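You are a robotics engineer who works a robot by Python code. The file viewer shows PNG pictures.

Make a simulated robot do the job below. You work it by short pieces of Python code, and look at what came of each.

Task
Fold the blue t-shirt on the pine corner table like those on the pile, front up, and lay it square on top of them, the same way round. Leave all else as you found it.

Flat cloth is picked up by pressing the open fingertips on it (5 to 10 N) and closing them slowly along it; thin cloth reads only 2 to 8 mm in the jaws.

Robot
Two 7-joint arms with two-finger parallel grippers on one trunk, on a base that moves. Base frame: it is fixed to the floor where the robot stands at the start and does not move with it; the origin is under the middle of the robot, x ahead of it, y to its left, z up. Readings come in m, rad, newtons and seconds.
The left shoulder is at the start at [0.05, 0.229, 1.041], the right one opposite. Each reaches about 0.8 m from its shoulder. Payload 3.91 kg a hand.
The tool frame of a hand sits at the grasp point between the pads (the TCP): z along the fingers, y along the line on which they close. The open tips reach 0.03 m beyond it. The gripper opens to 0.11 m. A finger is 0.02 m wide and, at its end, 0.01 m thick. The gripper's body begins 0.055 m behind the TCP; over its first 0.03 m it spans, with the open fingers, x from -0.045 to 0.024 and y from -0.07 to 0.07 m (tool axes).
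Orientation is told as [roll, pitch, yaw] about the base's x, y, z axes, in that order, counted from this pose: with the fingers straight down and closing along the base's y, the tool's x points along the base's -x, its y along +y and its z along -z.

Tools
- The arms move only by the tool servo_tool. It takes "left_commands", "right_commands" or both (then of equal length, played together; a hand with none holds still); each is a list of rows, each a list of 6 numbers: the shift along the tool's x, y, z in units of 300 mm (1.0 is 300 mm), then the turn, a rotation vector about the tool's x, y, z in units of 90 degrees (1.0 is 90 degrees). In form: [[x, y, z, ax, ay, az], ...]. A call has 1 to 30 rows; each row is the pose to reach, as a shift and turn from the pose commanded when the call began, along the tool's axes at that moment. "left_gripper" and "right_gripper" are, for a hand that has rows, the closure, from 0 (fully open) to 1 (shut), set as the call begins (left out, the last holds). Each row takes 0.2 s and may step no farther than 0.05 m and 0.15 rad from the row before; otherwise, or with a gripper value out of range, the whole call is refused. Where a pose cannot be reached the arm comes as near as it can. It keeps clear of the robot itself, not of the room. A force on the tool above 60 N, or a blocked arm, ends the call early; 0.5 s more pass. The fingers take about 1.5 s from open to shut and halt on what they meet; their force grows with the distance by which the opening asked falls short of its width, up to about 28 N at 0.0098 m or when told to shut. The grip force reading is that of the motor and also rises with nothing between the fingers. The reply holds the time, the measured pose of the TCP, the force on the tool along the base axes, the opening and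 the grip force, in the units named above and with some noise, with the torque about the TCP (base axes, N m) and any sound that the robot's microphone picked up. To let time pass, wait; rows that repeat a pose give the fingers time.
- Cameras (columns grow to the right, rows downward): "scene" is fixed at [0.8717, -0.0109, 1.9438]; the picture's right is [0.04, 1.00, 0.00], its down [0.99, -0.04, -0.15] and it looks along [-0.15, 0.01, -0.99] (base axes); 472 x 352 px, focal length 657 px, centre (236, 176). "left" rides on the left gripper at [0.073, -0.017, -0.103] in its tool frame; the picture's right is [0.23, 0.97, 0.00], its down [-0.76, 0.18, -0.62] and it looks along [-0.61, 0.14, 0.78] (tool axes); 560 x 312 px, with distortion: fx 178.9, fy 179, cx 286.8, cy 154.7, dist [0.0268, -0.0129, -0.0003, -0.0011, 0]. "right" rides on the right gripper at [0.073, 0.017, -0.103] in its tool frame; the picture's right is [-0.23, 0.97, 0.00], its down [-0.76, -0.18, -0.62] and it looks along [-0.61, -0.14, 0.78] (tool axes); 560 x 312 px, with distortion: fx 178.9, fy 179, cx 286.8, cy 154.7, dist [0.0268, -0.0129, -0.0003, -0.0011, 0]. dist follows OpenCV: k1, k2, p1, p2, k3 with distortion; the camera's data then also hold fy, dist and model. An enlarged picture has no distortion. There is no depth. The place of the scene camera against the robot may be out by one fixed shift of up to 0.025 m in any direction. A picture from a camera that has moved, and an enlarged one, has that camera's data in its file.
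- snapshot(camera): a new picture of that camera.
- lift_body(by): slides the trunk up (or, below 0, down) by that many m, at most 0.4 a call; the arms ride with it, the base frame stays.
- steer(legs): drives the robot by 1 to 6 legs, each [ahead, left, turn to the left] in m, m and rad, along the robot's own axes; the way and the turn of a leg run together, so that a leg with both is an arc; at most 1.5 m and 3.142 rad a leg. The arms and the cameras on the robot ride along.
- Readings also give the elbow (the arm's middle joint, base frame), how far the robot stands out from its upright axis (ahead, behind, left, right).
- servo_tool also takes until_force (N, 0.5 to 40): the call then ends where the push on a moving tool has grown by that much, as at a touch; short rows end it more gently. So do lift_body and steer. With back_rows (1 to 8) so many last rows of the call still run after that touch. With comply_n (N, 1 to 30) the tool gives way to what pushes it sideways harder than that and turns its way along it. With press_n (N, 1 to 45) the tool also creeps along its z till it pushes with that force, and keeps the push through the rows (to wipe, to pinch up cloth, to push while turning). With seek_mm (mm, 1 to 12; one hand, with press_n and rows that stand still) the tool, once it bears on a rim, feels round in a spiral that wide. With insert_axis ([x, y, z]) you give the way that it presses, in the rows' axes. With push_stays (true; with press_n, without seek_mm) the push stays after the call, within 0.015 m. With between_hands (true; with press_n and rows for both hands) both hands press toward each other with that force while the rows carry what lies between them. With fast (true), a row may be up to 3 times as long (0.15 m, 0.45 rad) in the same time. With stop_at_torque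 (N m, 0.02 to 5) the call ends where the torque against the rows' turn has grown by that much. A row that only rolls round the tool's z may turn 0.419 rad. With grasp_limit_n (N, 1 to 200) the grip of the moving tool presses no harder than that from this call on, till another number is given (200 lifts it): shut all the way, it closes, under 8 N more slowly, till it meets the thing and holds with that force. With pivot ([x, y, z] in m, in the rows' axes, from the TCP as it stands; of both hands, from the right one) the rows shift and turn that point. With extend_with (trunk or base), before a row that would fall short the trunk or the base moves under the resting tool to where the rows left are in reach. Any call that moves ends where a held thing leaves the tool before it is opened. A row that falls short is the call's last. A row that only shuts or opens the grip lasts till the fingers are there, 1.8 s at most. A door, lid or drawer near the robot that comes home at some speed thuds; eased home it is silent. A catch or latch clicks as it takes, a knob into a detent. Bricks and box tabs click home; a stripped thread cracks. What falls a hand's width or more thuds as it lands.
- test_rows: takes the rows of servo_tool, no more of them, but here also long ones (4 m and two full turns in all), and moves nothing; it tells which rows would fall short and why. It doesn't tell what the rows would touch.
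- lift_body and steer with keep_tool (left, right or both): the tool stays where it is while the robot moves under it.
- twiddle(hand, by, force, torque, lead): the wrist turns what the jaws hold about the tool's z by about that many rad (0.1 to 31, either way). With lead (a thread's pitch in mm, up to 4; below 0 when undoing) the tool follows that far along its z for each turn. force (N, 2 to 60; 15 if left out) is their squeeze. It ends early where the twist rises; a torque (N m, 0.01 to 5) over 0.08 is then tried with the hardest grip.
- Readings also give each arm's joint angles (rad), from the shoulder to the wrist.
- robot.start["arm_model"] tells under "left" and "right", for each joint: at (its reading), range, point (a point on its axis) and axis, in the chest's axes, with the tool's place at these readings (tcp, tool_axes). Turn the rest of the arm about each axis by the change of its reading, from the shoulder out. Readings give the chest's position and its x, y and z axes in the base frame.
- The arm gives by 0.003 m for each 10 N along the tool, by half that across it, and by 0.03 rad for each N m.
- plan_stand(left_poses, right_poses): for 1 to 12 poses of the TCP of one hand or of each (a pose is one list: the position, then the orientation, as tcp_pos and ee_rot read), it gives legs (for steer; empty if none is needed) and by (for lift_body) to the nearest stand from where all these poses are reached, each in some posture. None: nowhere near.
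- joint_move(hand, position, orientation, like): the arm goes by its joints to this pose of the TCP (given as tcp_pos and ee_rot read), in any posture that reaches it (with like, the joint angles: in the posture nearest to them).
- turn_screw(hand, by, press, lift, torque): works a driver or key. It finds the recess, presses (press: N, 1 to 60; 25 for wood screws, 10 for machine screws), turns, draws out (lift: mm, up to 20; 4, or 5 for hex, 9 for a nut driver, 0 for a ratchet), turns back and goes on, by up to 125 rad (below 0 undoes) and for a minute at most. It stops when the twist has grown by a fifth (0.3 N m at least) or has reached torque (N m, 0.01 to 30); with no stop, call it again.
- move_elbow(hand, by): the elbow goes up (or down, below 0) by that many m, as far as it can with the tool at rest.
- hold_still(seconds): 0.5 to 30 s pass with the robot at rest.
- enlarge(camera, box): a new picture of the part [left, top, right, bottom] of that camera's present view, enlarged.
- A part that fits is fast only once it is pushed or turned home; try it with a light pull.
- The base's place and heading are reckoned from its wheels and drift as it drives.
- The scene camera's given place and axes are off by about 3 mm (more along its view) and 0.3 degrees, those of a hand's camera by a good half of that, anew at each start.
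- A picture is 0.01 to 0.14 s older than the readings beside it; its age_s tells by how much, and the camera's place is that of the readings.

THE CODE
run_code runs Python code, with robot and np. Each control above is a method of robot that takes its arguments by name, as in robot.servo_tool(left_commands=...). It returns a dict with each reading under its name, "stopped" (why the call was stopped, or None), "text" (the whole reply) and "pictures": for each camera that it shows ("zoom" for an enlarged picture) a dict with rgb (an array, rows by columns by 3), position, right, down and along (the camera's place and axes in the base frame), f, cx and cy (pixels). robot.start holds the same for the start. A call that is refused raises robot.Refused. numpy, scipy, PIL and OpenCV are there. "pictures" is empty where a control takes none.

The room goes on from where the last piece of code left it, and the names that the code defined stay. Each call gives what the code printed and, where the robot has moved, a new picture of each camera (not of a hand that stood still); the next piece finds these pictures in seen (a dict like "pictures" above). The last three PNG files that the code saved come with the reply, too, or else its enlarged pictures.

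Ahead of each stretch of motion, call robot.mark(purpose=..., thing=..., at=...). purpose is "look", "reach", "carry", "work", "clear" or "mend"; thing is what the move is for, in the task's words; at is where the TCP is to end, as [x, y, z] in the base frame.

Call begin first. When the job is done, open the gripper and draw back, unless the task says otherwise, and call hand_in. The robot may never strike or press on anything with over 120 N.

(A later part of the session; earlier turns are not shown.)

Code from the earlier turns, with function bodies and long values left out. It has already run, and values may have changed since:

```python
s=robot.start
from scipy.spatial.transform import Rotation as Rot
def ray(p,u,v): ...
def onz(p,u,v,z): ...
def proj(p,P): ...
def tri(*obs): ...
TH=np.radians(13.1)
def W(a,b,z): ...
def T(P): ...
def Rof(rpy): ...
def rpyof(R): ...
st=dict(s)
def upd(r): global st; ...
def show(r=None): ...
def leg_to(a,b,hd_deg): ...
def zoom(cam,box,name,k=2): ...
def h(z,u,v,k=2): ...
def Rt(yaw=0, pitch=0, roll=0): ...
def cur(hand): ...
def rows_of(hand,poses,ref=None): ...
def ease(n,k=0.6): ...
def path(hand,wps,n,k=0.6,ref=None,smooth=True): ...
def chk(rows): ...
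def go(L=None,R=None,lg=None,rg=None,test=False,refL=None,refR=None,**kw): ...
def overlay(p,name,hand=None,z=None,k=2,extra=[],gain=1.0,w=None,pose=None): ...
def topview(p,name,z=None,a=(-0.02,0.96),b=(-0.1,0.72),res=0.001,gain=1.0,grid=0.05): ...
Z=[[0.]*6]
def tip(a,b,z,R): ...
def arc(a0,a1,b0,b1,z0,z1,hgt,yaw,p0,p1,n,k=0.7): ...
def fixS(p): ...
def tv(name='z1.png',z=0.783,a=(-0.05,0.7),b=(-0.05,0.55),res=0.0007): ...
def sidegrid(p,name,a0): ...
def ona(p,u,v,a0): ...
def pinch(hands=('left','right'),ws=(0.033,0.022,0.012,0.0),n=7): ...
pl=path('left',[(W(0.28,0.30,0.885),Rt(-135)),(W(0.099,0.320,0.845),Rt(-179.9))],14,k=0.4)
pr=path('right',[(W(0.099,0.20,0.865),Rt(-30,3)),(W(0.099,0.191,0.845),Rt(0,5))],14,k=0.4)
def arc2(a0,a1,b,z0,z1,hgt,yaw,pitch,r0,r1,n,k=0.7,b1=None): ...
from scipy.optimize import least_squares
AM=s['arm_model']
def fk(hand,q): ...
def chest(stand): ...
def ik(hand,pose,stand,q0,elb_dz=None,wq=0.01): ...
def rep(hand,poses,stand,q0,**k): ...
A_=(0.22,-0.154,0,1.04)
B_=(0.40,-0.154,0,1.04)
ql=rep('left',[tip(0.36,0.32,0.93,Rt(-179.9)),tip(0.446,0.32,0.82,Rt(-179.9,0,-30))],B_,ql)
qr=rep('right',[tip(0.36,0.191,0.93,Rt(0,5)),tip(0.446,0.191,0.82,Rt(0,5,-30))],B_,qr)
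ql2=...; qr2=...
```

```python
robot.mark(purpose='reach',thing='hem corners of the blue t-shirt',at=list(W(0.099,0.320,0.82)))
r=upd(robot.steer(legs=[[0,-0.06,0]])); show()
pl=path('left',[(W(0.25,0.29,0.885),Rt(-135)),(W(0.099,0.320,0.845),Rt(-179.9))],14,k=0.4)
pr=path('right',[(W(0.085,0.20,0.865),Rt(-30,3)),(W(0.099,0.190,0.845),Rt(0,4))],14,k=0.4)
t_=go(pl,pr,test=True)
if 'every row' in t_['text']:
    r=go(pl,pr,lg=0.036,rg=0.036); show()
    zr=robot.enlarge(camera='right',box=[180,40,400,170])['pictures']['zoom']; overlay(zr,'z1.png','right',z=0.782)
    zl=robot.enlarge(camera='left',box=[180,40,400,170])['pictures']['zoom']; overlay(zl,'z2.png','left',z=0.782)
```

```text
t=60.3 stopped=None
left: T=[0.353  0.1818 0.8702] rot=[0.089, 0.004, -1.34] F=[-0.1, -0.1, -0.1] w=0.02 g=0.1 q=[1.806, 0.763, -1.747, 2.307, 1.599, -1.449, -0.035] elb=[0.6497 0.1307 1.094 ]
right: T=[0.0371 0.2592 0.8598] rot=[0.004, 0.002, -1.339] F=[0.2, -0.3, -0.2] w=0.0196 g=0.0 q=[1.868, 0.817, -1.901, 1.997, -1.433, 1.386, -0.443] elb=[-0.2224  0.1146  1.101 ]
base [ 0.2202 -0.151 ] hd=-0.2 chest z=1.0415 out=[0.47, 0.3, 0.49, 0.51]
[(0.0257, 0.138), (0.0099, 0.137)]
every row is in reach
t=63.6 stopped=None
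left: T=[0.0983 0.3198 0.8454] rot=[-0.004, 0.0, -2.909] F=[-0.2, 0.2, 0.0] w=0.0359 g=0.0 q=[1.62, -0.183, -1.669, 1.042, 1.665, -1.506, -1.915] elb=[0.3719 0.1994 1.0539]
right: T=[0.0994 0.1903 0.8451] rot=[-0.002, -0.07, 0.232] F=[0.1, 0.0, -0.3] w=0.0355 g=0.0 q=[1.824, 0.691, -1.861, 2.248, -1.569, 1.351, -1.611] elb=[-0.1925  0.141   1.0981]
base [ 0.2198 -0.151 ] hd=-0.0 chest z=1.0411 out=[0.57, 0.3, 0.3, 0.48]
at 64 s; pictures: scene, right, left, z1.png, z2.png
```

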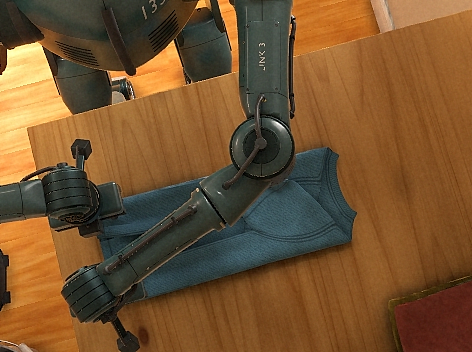

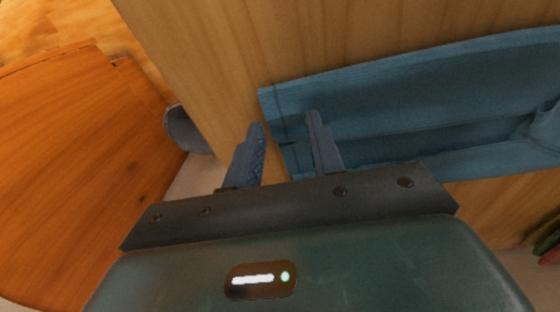

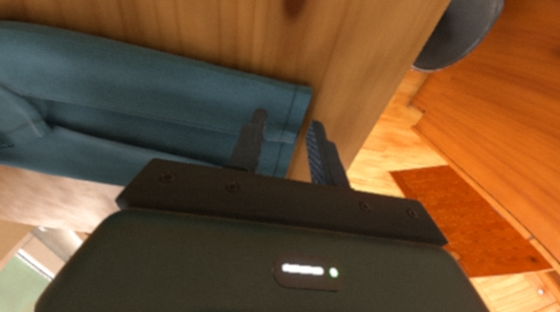

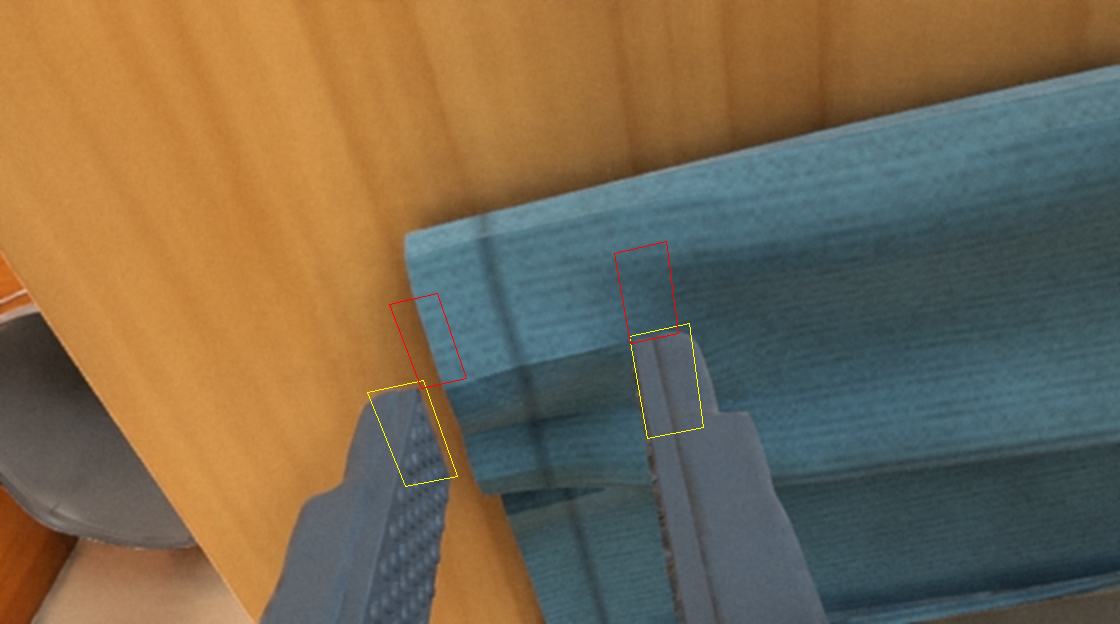

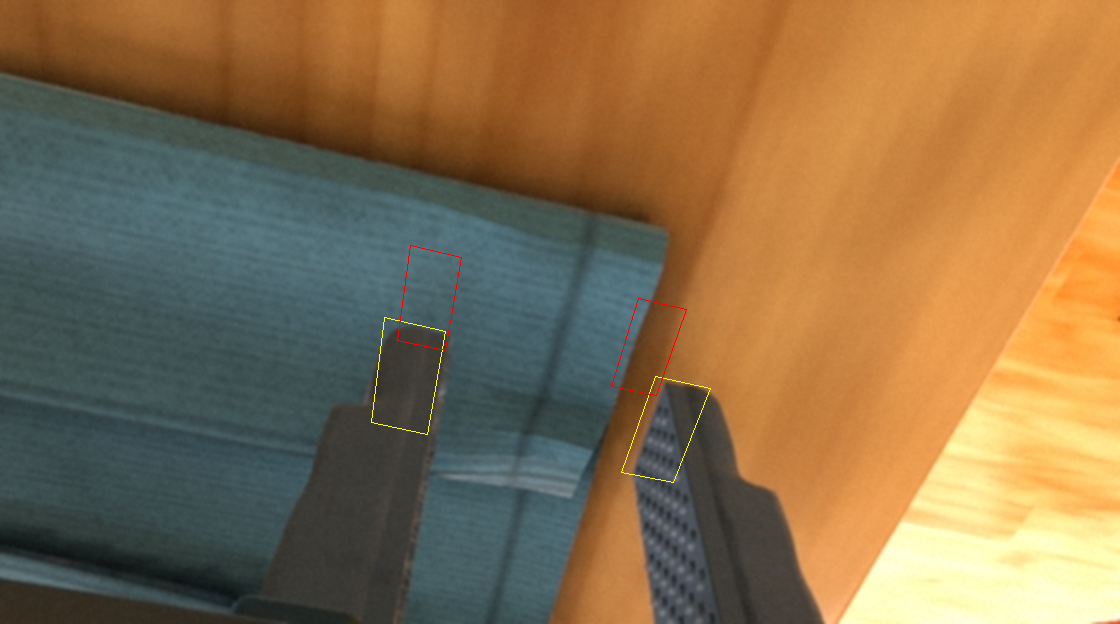

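```python
pl=path('left',[(W(0.107,0.320,0.832),Rt(-179.9)),(W(0.107,0.320,0.810),Rt(-179.9))],7,k=0)
pr=path('right',[(W(0.103,0.189,0.834),Rt(0,3)),(W(0.103,0.189,0.812),Rt(0,2))],7,k=0)
r=go(pl,pr,until_force=3); show()
r=upd(robot.servo_tool(left_commands=Z*4,right_commands=Z*4,press_n=7)); show()
zoom('right',[200,70,380,170],'z1.png'); zoom('left',[200,60,400,180],'z2.png');
```

```text
t=65.8 stopped=stopped in row 7 (right hand): the force on the tool changed by as much as was asked; the commanded pose now lies on the row's line, as far along as the tool got
left: T=[0.1073 0.32   0.8151] rot=[0.007, -0.002, -2.916] F=[0.1, 0.0, 0.2] w=0.0363 g=0.0 q=[1.562, -0.148, -1.689, 1.082, 1.623, -1.457, -1.915] elb=[0.3837 0.2022 1.0359]
right: T=[0.1033 0.189  0.8177] rot=[-0.002, -0.04, 0.227] F=[0.0, -0.1, 2.2] w=0.0355 g=0.0 q=[1.756, 0.665, -1.892, 2.218, -1.618, 1.321, -1.602] elb=[-0.1861  0.1487  1.0822]
base [ 0.2198 -0.151 ] hd=-0.2 chest z=1.041 out=[0.58, 0.3, 0.3, 0.47]
t=66.7 stopped=None
left: T=[0.1072 0.3199 0.8121] rot=[0.011, 0.002, -2.916] F=[-0.1, 0.1, 6.3] w=0.0363 g=0.3 q=[1.555, -0.148, -1.691, 1.08, 1.616, -1.45, -1.915] elb=[0.3837 0.2022 1.0341]
right: T=[0.1031 0.1892 0.817 ] rot=[-0.002, -0.042, 0.227] F=[-0.1, 0.3, 6.8] w=0.0355 g=0.1 q=[1.754, 0.667, -1.894, 2.22, -1.623, 1.318, -1.602] elb=[-0.186   0.1487  1.081 ]
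base [ 0.2198 -0.151 ] hd=-0.0 chest z=1.0414 out=[0.58, 0.3, 0.3, 0.47]
at 67 s; pictures: scene, right, left, z1.png, z2.png
```

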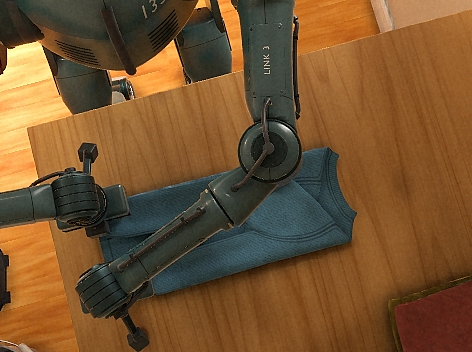

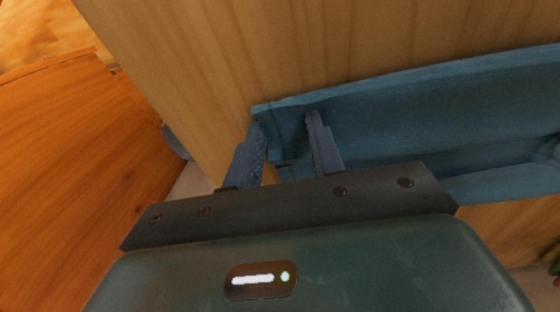

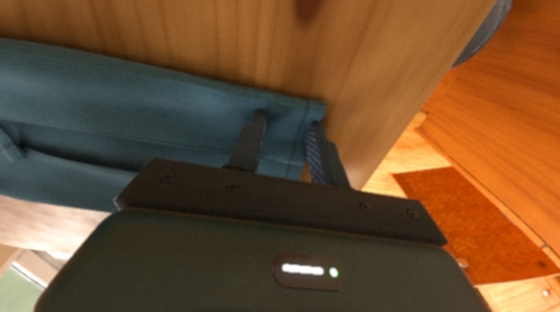

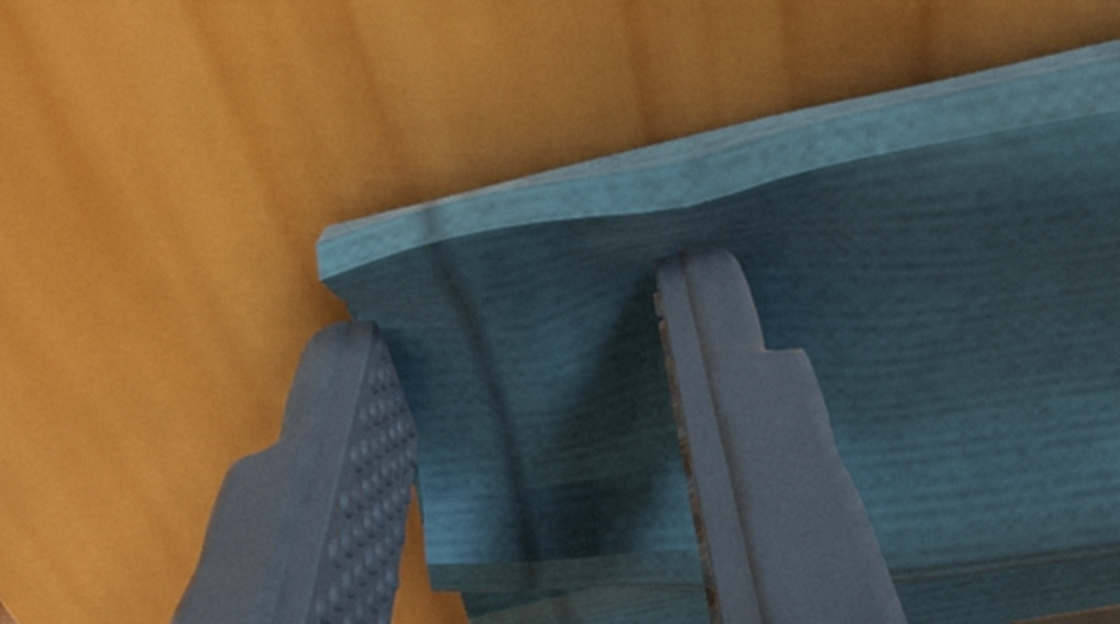

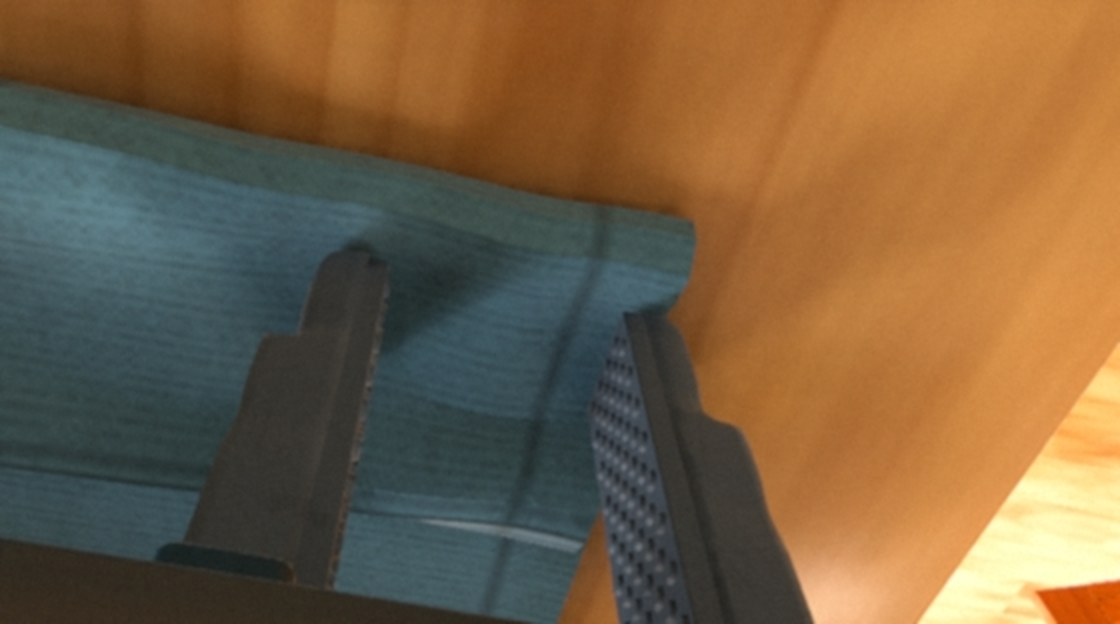

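```python
robot.mark(purpose='work',thing='pinch the hem of the blue t-shirt',at=st['left_tcp_pos'])
pinch(ws=(0.026,0.016,0.0))
zoom('right',[200,70,380,170],'z1.png'); zoom('left',[200,60,400,180],'z2.png'); tv('z3.png');
```

```text
0.026 67.4 None [(0.0266, 0.5, [-0.2, -0.9, 6.5], 0.8121), (0.0259, 0.9, [0.4, 0.6, 5.2], 0.8171)]
0.016 68.1 None [(0.0148, 2.5, [-0.4, -0.7, 7.3], 0.812), (0.0166, 2.3, [0.5, -1.1, 7.4], 0.8169)]
0.0 73.3 None [(0.0081, 6.7, [-0.1, -0.8, 7.2], 0.8122), (0.0037, 28.4, [0.7, -1.5, 7.0], 0.8174)]
at 73 s; pictures: scene, right, left, z1.png, z2.png, z3.png
```

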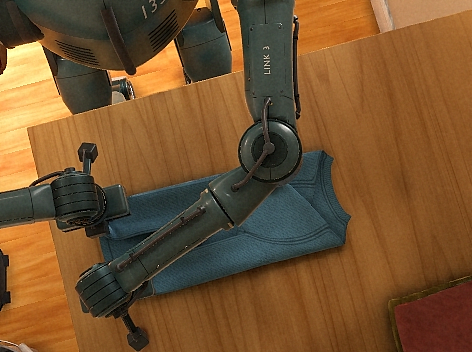

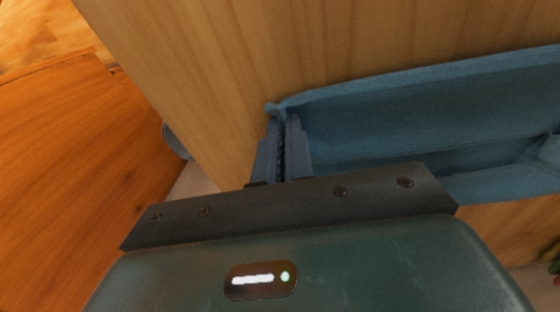

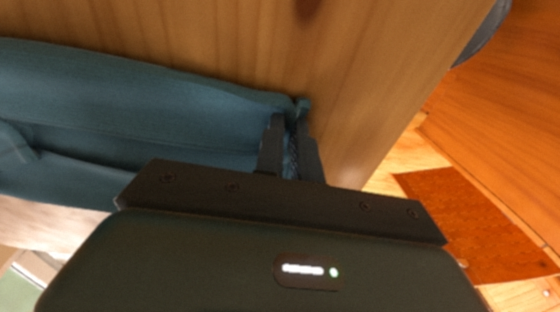

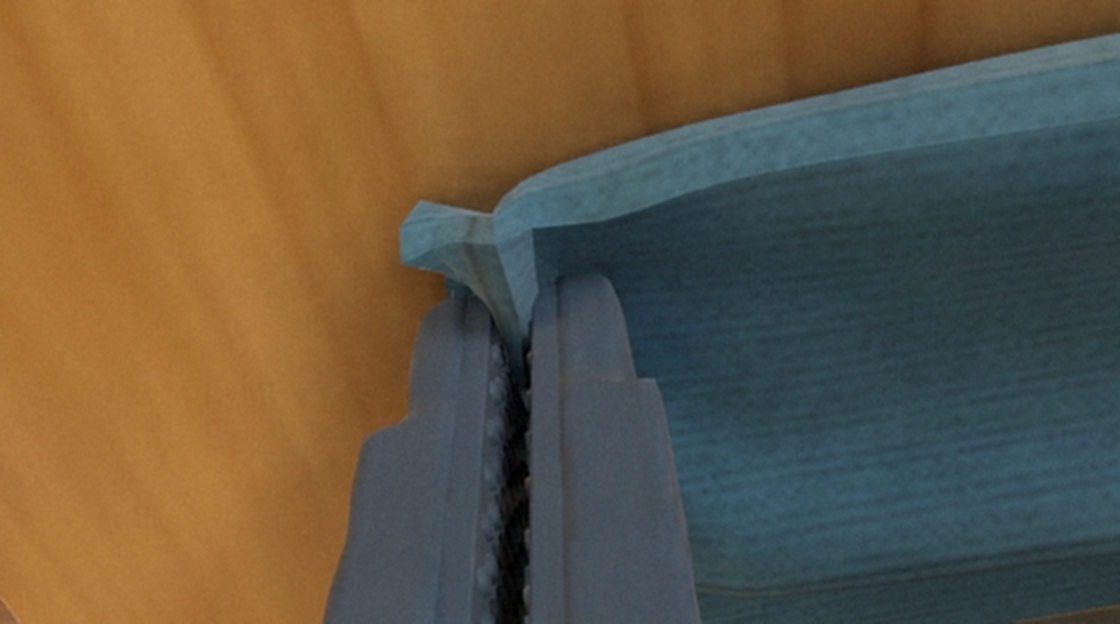

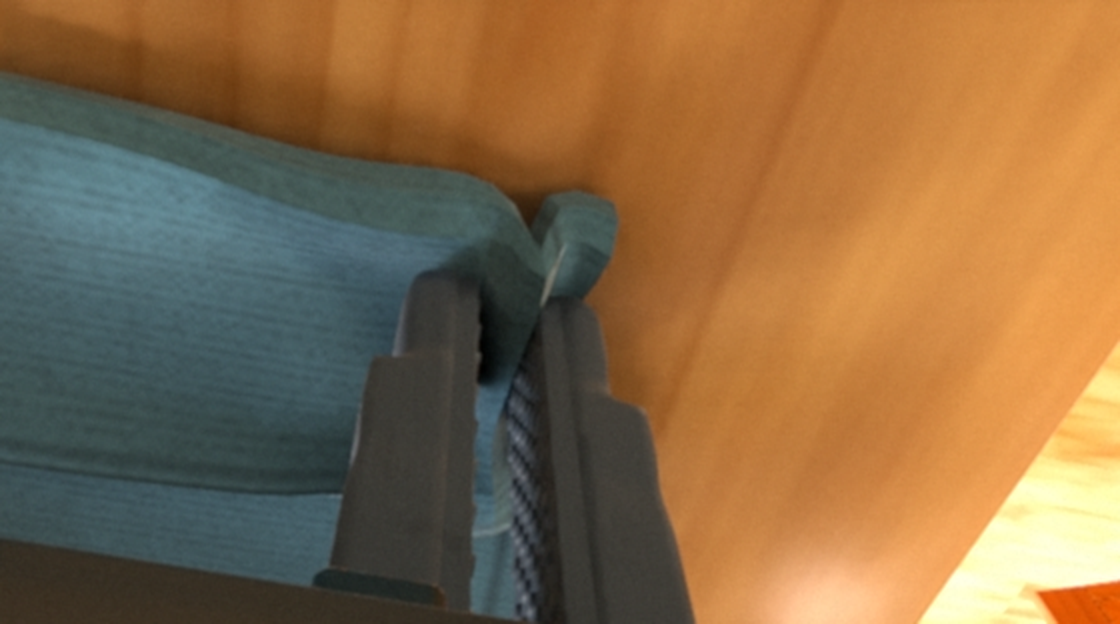

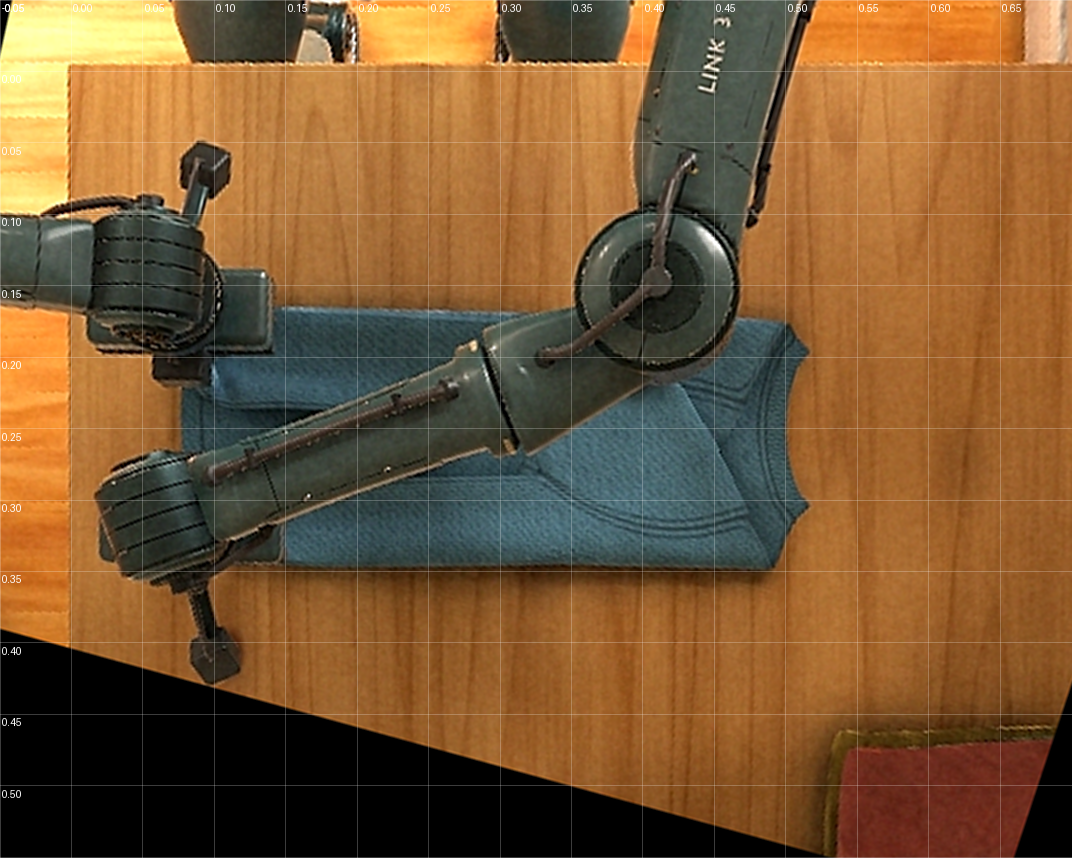

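```python
robot.mark(purpose='work',thing='fold the hem of the blue t-shirt up to its shoulders',at=list(W(0.446,0.32,0.85)))
pl=path('left',[tip(0.113,0.320,0.825,Rt(-179.9)),tip(0.145,0.321,0.885,Rt(-179.9)),tip(0.19,0.322,0.922,Rt(-179.9))],9)
pr=path('right',[tip(0.109,0.189,0.830,Rt(0,2)),tip(0.141,0.189,0.890,Rt(0,2)),tip(0.188,0.190,0.927,Rt(0,2))],9)
r=go(pl,pr); show(); tv();
```

```text
t=75.5 stopped=None
left: T=[0.1899 0.3221 0.9496] rot=[-0.002, -0.005, -2.911] F=[-0.3, -0.1, -0.3] w=0.0074 g=3.9 q=[1.772, 0.11, -1.534, 1.316, 1.754, -1.681, -1.918] elb=[0.4628 0.2024 1.1041]
right: T=[0.1882 0.1893 0.9547] rot=[0.0, -0.028, 0.227] F=[0.0, -0.3, -0.4] w=0.0037 g=28.5 q=[1.976, 0.401, -1.628, 2.004, -1.218, 1.51, -1.56] elb=[-0.1122  0.1671  1.1559]
base [ 0.2198 -0.151 ] hd=-0.2 chest z=1.0415 out=[0.58, 0.3, 0.3, 0.39]
at 76 s; pictures: scene, right, left, z1.png
```

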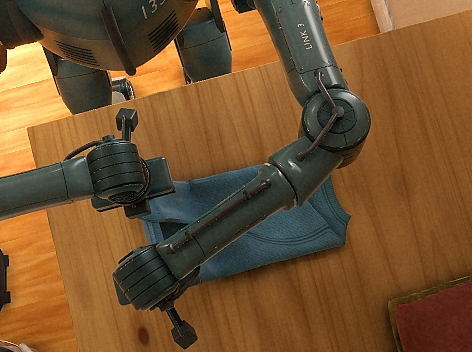

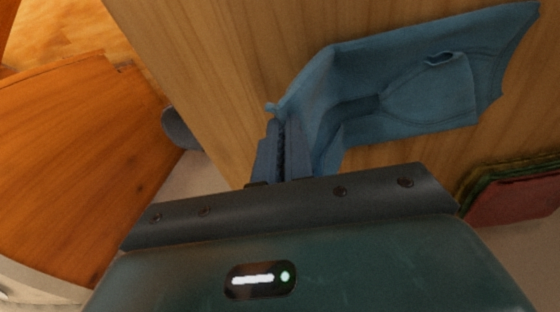

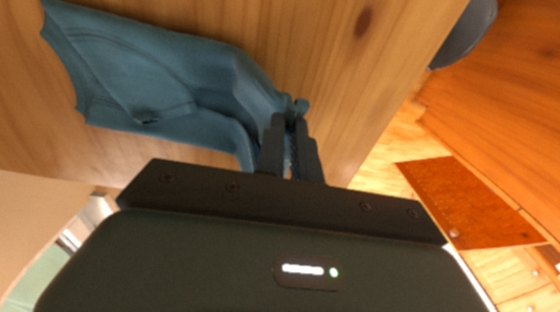

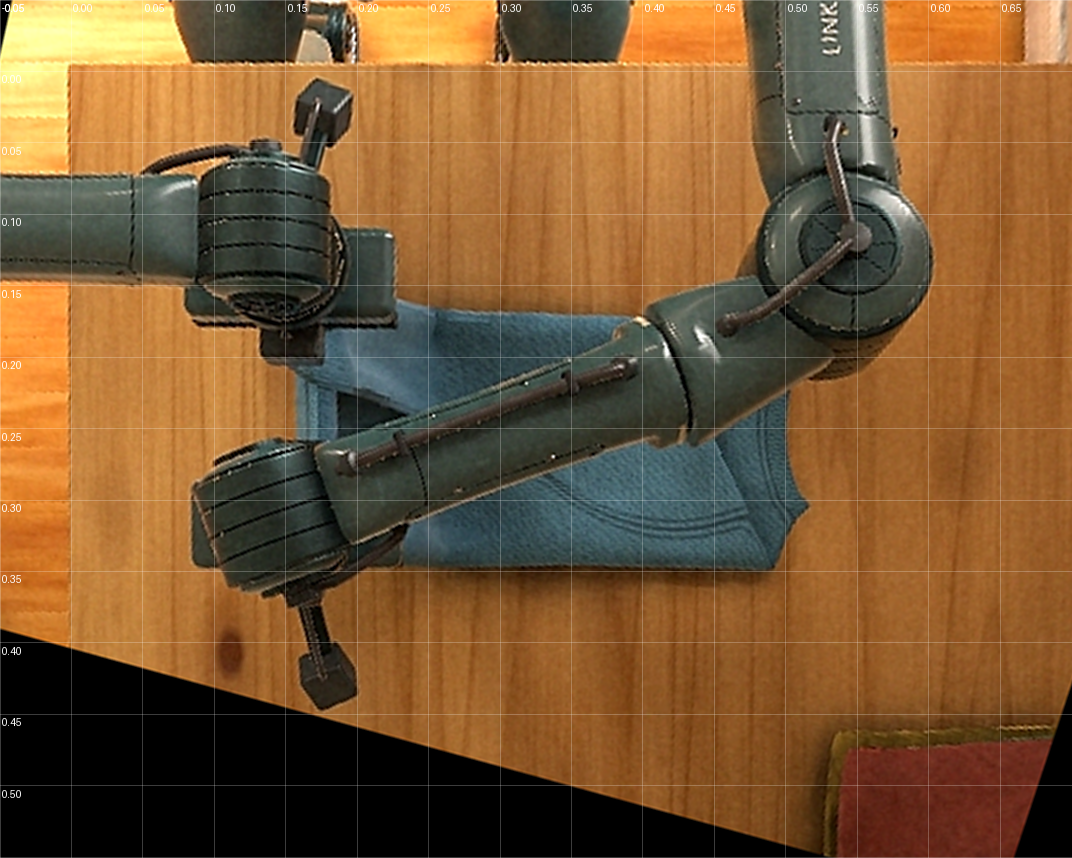

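```python
pl=path('left',[tip(0.225,0.323,0.945,Rt(-179.9,0,-4))],3,k=0.3)
pr=path('right',[tip(0.224,0.191,0.950,Rt(0,2,-4))],3,k=0.3)
r=go(pl,pr,lg=0,rg=0); show()
r=upd(robot.steer(legs=[[0,0.15,0]])); show()
pl=path('left',[tip(0.412,0.324,0.895,Rt(-179.9,0,-14)),tip(0.436,0.325,0.835,Rt(-179.9,0,-25))],8)
pr=path('right',[tip(0.412,0.193,0.90,Rt(0,2,-14)),tip(0.438,0.194,0.84,Rt(0,2,-25))],8)
t_=go(pl,pr,test=True)
if 'every row' in t_['text']: r=go(pl,pr); show()
tv(); zoom('right',[100,0,460,200],'z2.png'); zoom('left',[100,0,460,200],'z3.png');
```

```text
t=76.8 stopped=None
left: T=[0.2272 0.323  0.9748] rot=[0.066, 0.002, -2.91] F=[-0.3, -0.2, -0.3] w=0.0074 g=4.6 q=[1.784, 0.253, -1.475, 1.421, 1.777, -1.684, -1.939] elb=[0.5071 0.1971 1.1081]
right: T=[0.2259 0.1896 0.9796] rot=[-0.068, -0.035, 0.229] F=[0.4, -0.3, -0.5] w=0.0037 g=27.6 q=[2.023, 0.232, -1.6, 1.85, -1.161, 1.593, -1.543] elb=[-0.0613  0.1724  1.175 ]
base [ 0.2198 -0.151 ] hd=-0.2 chest z=1.0415 out=[0.58, 0.3, 0.35, 0.33]
t=78.9 stopped=None
left: T=[0.3768 0.3228 0.9743] rot=[0.065, 0.002, -2.911] F=[-0.4, -0.2, -0.5] w=0.0074 g=4.9 q=[1.784, 0.25, -1.475, 1.417, 1.777, -1.686, -1.939] elb=[0.6568 0.197  1.108 ]
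right: T=[0.3763 0.1892 0.9796] rot=[-0.068, -0.035, 0.227] F=[0.5, -0.5, -0.5] w=0.0037 g=28.0 q=[2.021, 0.234, -1.6, 1.852, -1.162, 1.593, -1.543] elb=[0.089  0.1714 1.1741]
base [ 0.369  -0.1534] hd=-0.2 chest z=1.0415 out=[0.58, 0.3, 0.35, 0.33]
[(0.0218, 0.062), (0.0221, 0.062)]
every row is in reach
t=81.0 stopped=None
left: T=[0.4499 0.3245 0.8623] rot=[0.436, 0.0, -2.908] F=[-0.4, 0.2, 0.1] w=0.007 g=3.3 q=[1.461, 0.67, -1.447, 1.705, 1.721, -1.264, -2.133] elb=[0.777  0.1531 1.0163]
right: T=[0.4512 0.1932 0.867 ] rot=[-0.436, -0.031, 0.241] F=[0.7, 0.0, -0.5] w=0.0033 g=28.1 q=[1.878, -0.272, -1.859, 1.44, -1.23, 1.695, -1.538] elb=[0.2436 0.1778 1.1251]
base [ 0.3693 -0.1533] hd=-0.2 chest z=1.0414 out=[0.58, 0.3, 0.47, 0.3]
at 81 s; pictures: scene, right, left, z1.png, z2.png, z3.png
```

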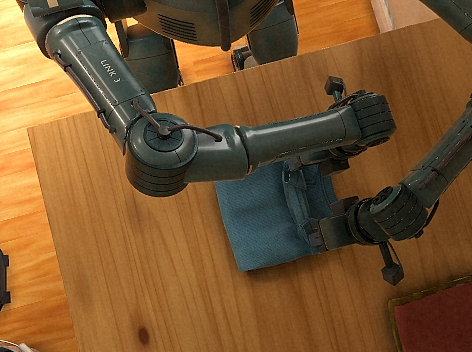

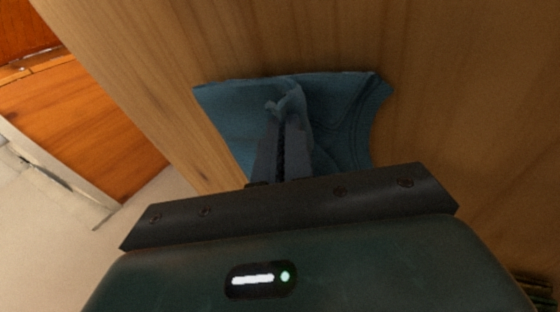

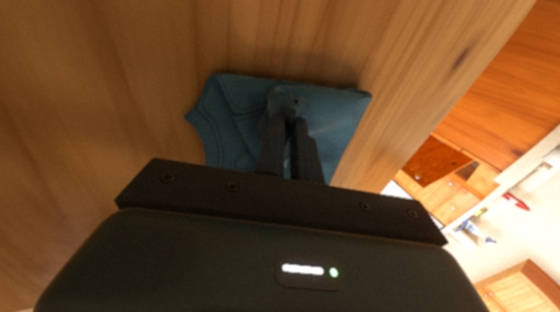

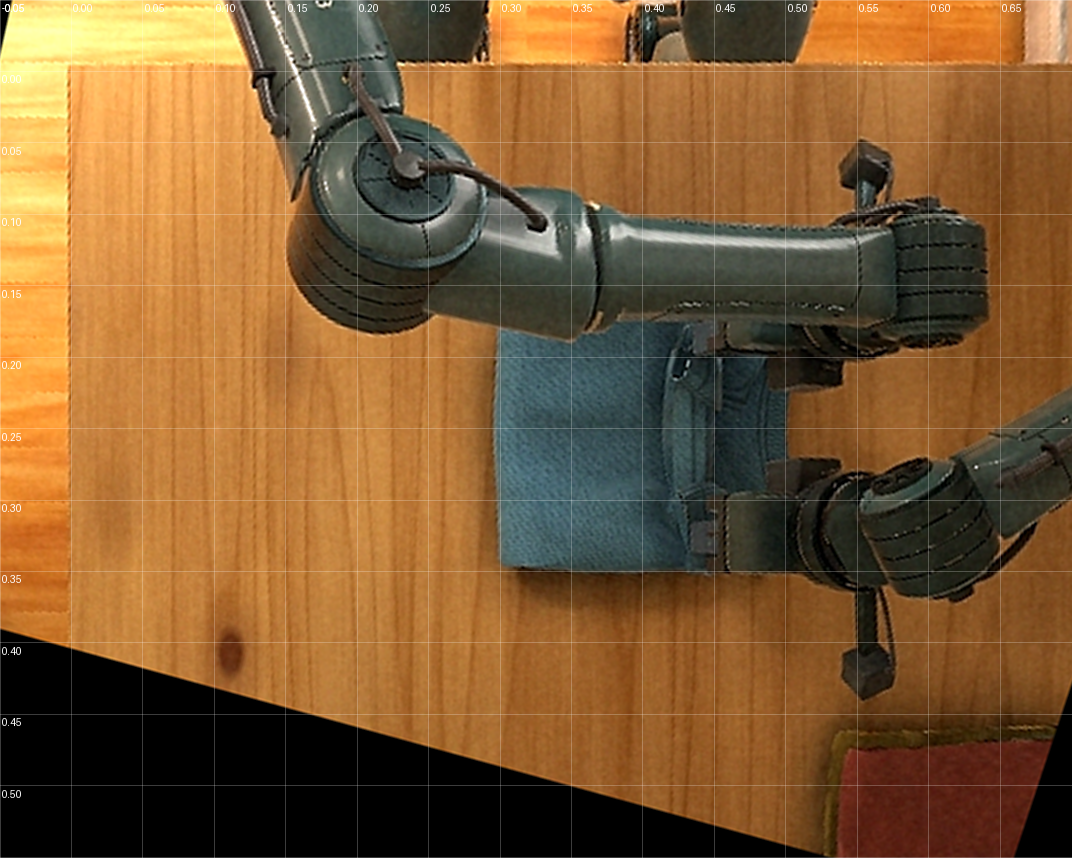

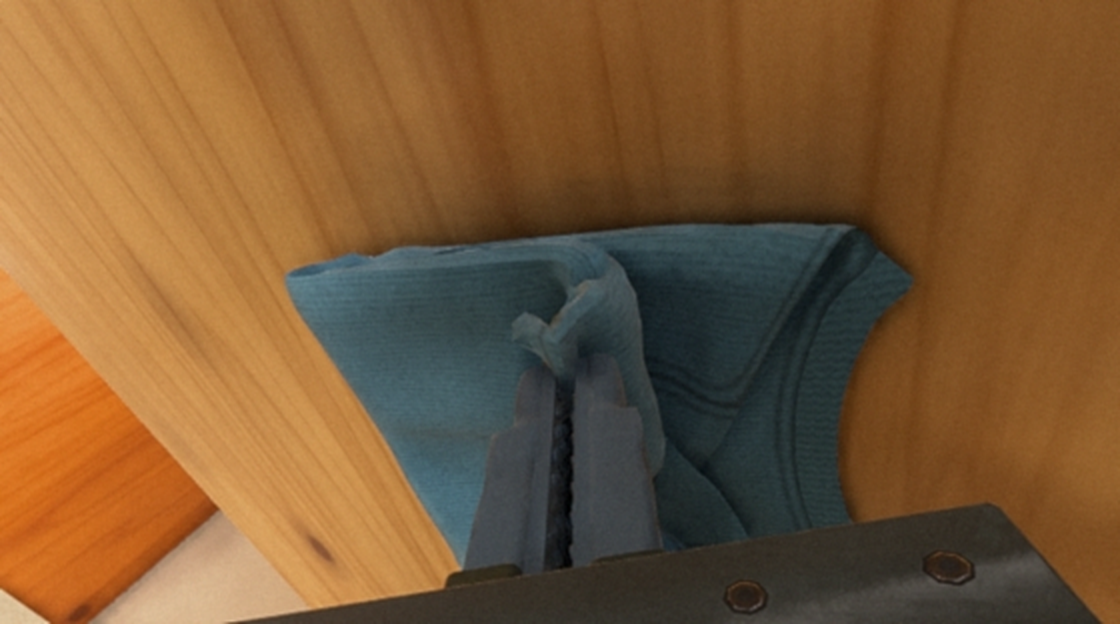

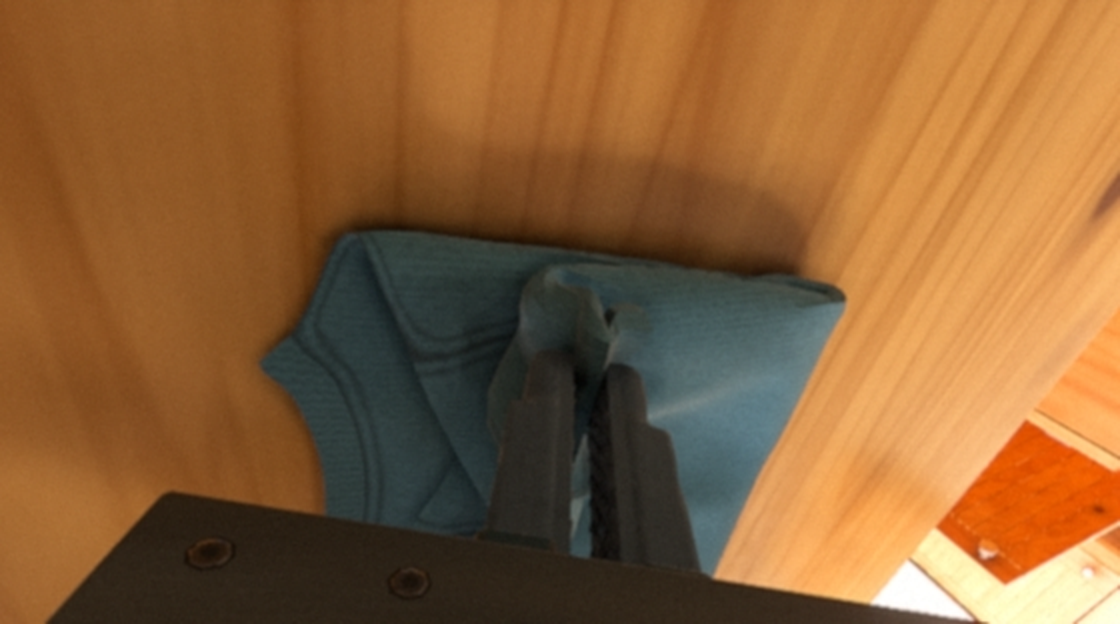

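```python
pl=path('left',[tip(0.460,0.324,0.812,Rt(-179.9,0,-25))],4)
pr=path('right',[tip(0.462,0.195,0.817,Rt(0,2,-25))],4)
t_=go(pl,pr,test=True)
r=go(pl,pr); show()
robot.mark(purpose='clear',thing='hem of the blue t-shirt',at=list(W(0.525,0.324,0.87)))
r=go([cur('left')],[cur('right')],lg=0.022,rg=0.022)
zoom('right',[140,20,440,190],'z2.png'); zoom('left',[140,20,440,190],'z3.png');
pl=path('left',[tip(0.485,0.324,0.807,Rt(-179.9,0,-12)),tip(0.518,0.324,0.805,Rt(-179.9,0,-2)),tip(0.53,0.326,0.84,Rt(-179.9,0,0))],8,k=0.3)
pr=path('right',[tip(0.487,0.195,0.812,Rt(0,2,-12)),tip(0.520,0.195,0.810,Rt(0,2,-2)),tip(0.53,0.193,0.845,Rt(0,2,0))],8,k=0.3)
t_=go(pl,pr,test=True)
if 'every row' in t_['text']: r=go(pl,pr); show()
tv();
```

```text
[(0.0101, 0.001), (0.0102, 0.001)]
every row is in reach
t=82.2 stopped=None
left: T=[0.4723 0.3248 0.8391] rot=[0.436, 0.002, -2.917] F=[-0.4, -0.2, 0.3] w=0.007 g=4.1 q=[1.412, 0.726, -1.452, 1.712, 1.705, -1.241, -2.203] elb=[0.791  0.1419 1.0052]
right: T=[0.4746 0.1932 0.8445] rot=[-0.436, -0.031, 0.249] F=[0.3, -0.3, -0.1] w=0.0033 g=28.2 q=[1.824, -0.358, -1.89, 1.333, -1.257, 1.681, -1.56] elb=[0.2681 0.1732 1.106 ]
base [ 0.3693 -0.1533] hd=-0.2 chest z=1.0414 out=[0.58, 0.3, 0.48, 0.3]
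[(0.0224, 0.074), (0.0224, 0.074)]
every row is in reach
t=84.8 stopped=None
left: T=[0.5298 0.3259 0.87  ] rot=[0.005, -0.005, -2.911] F=[-0.1, 0.0, -0.3] w=0.0222 g=0.0 q=[1.593, 0.67, -1.543, 1.691, 1.6, -1.609, -2.114] elb=[0.7769 0.1541 1.0482]
right: T=[0.5304 0.1927 0.8747] rot=[0.002, -0.04, 0.227] F=[0.0, -0.1, -0.3] w=0.0226 g=0.0 q=[1.82, -0.236, -1.726, 1.449, -1.339, 1.396, -1.496] elb=[0.2336 0.1857 1.112 ]
base [ 0.3693 -0.1534] hd=-0.2 chest z=1.0415 out=[0.58, 0.3, 0.47, 0.3]
at 85 s; pictures: scene, right, left, z2.png, z3.png, z1.png
```

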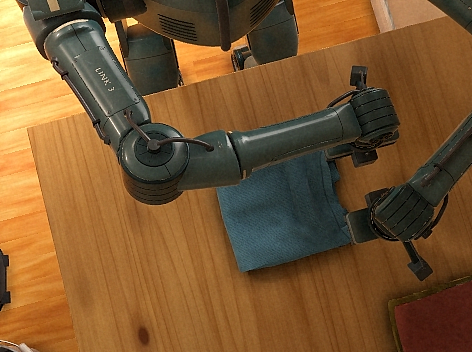

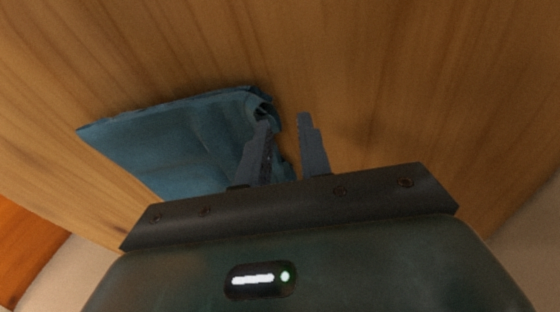

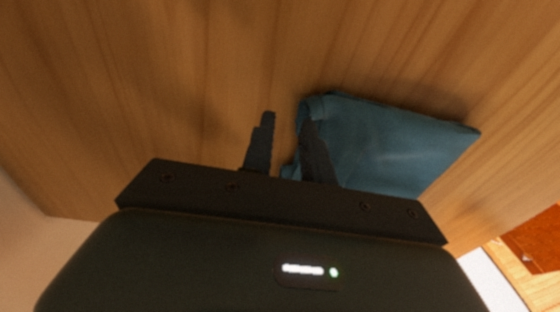

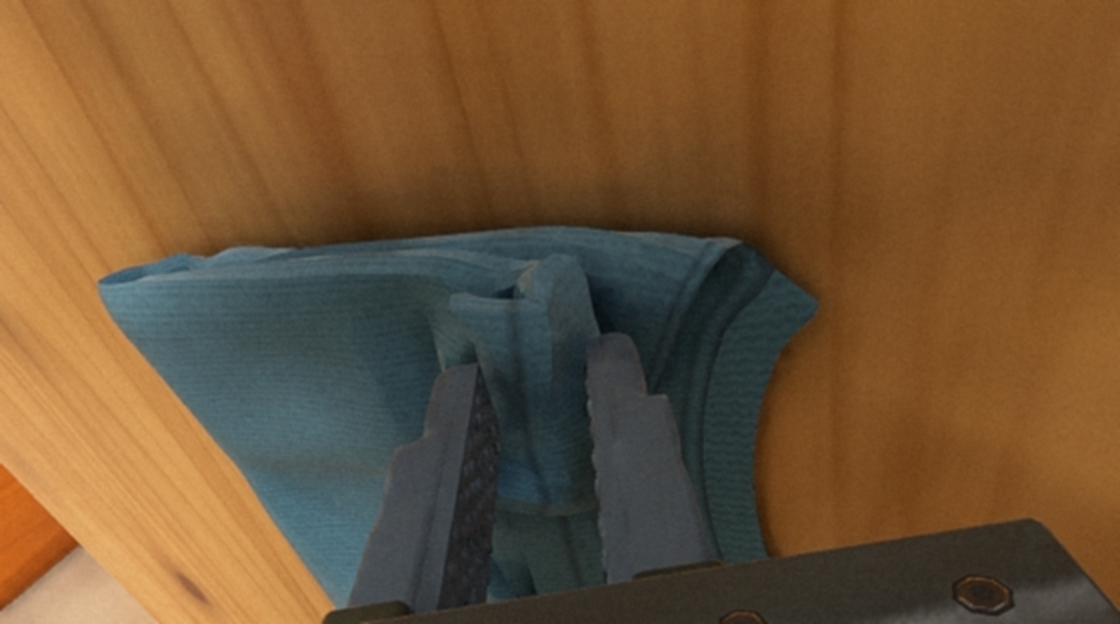

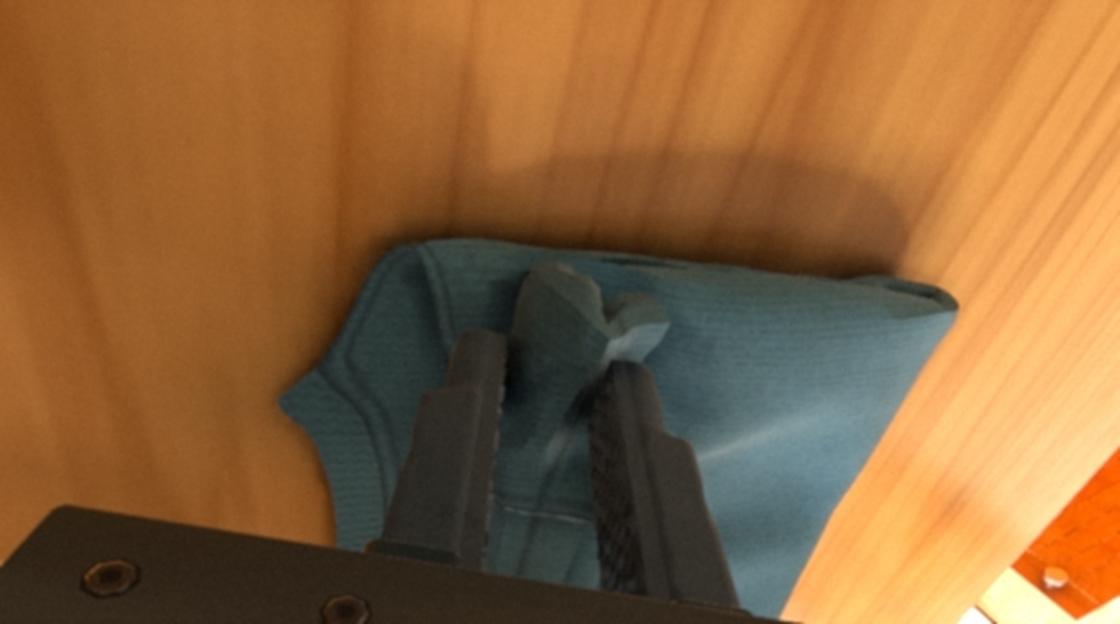

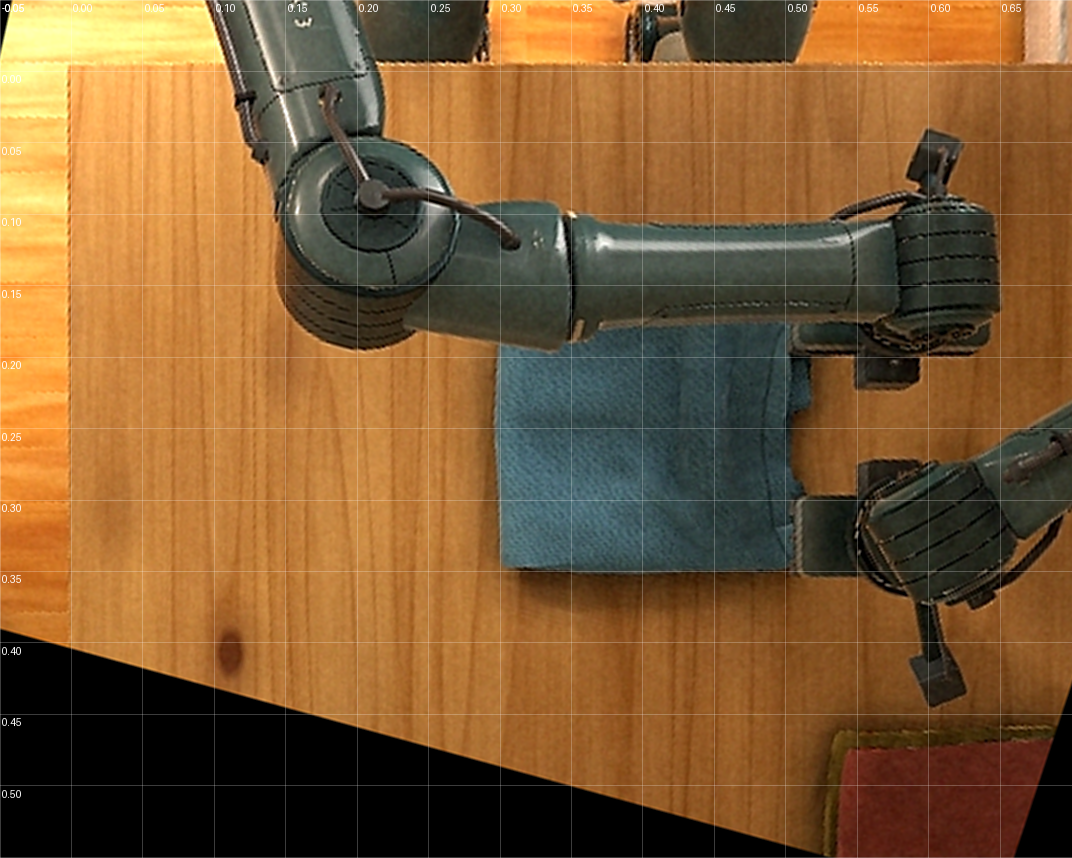

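```python
Zs=fixS(zoom('scene',[205,145,375,280],'z1.png')); Zr=zoom('right',[60,60,330,210],'z2.png'); Zl=zoom('left',[250,70,500,210],'z3.png')
```

```text
at 85 s; pictures: z1.png, z2.png, z3.png
```

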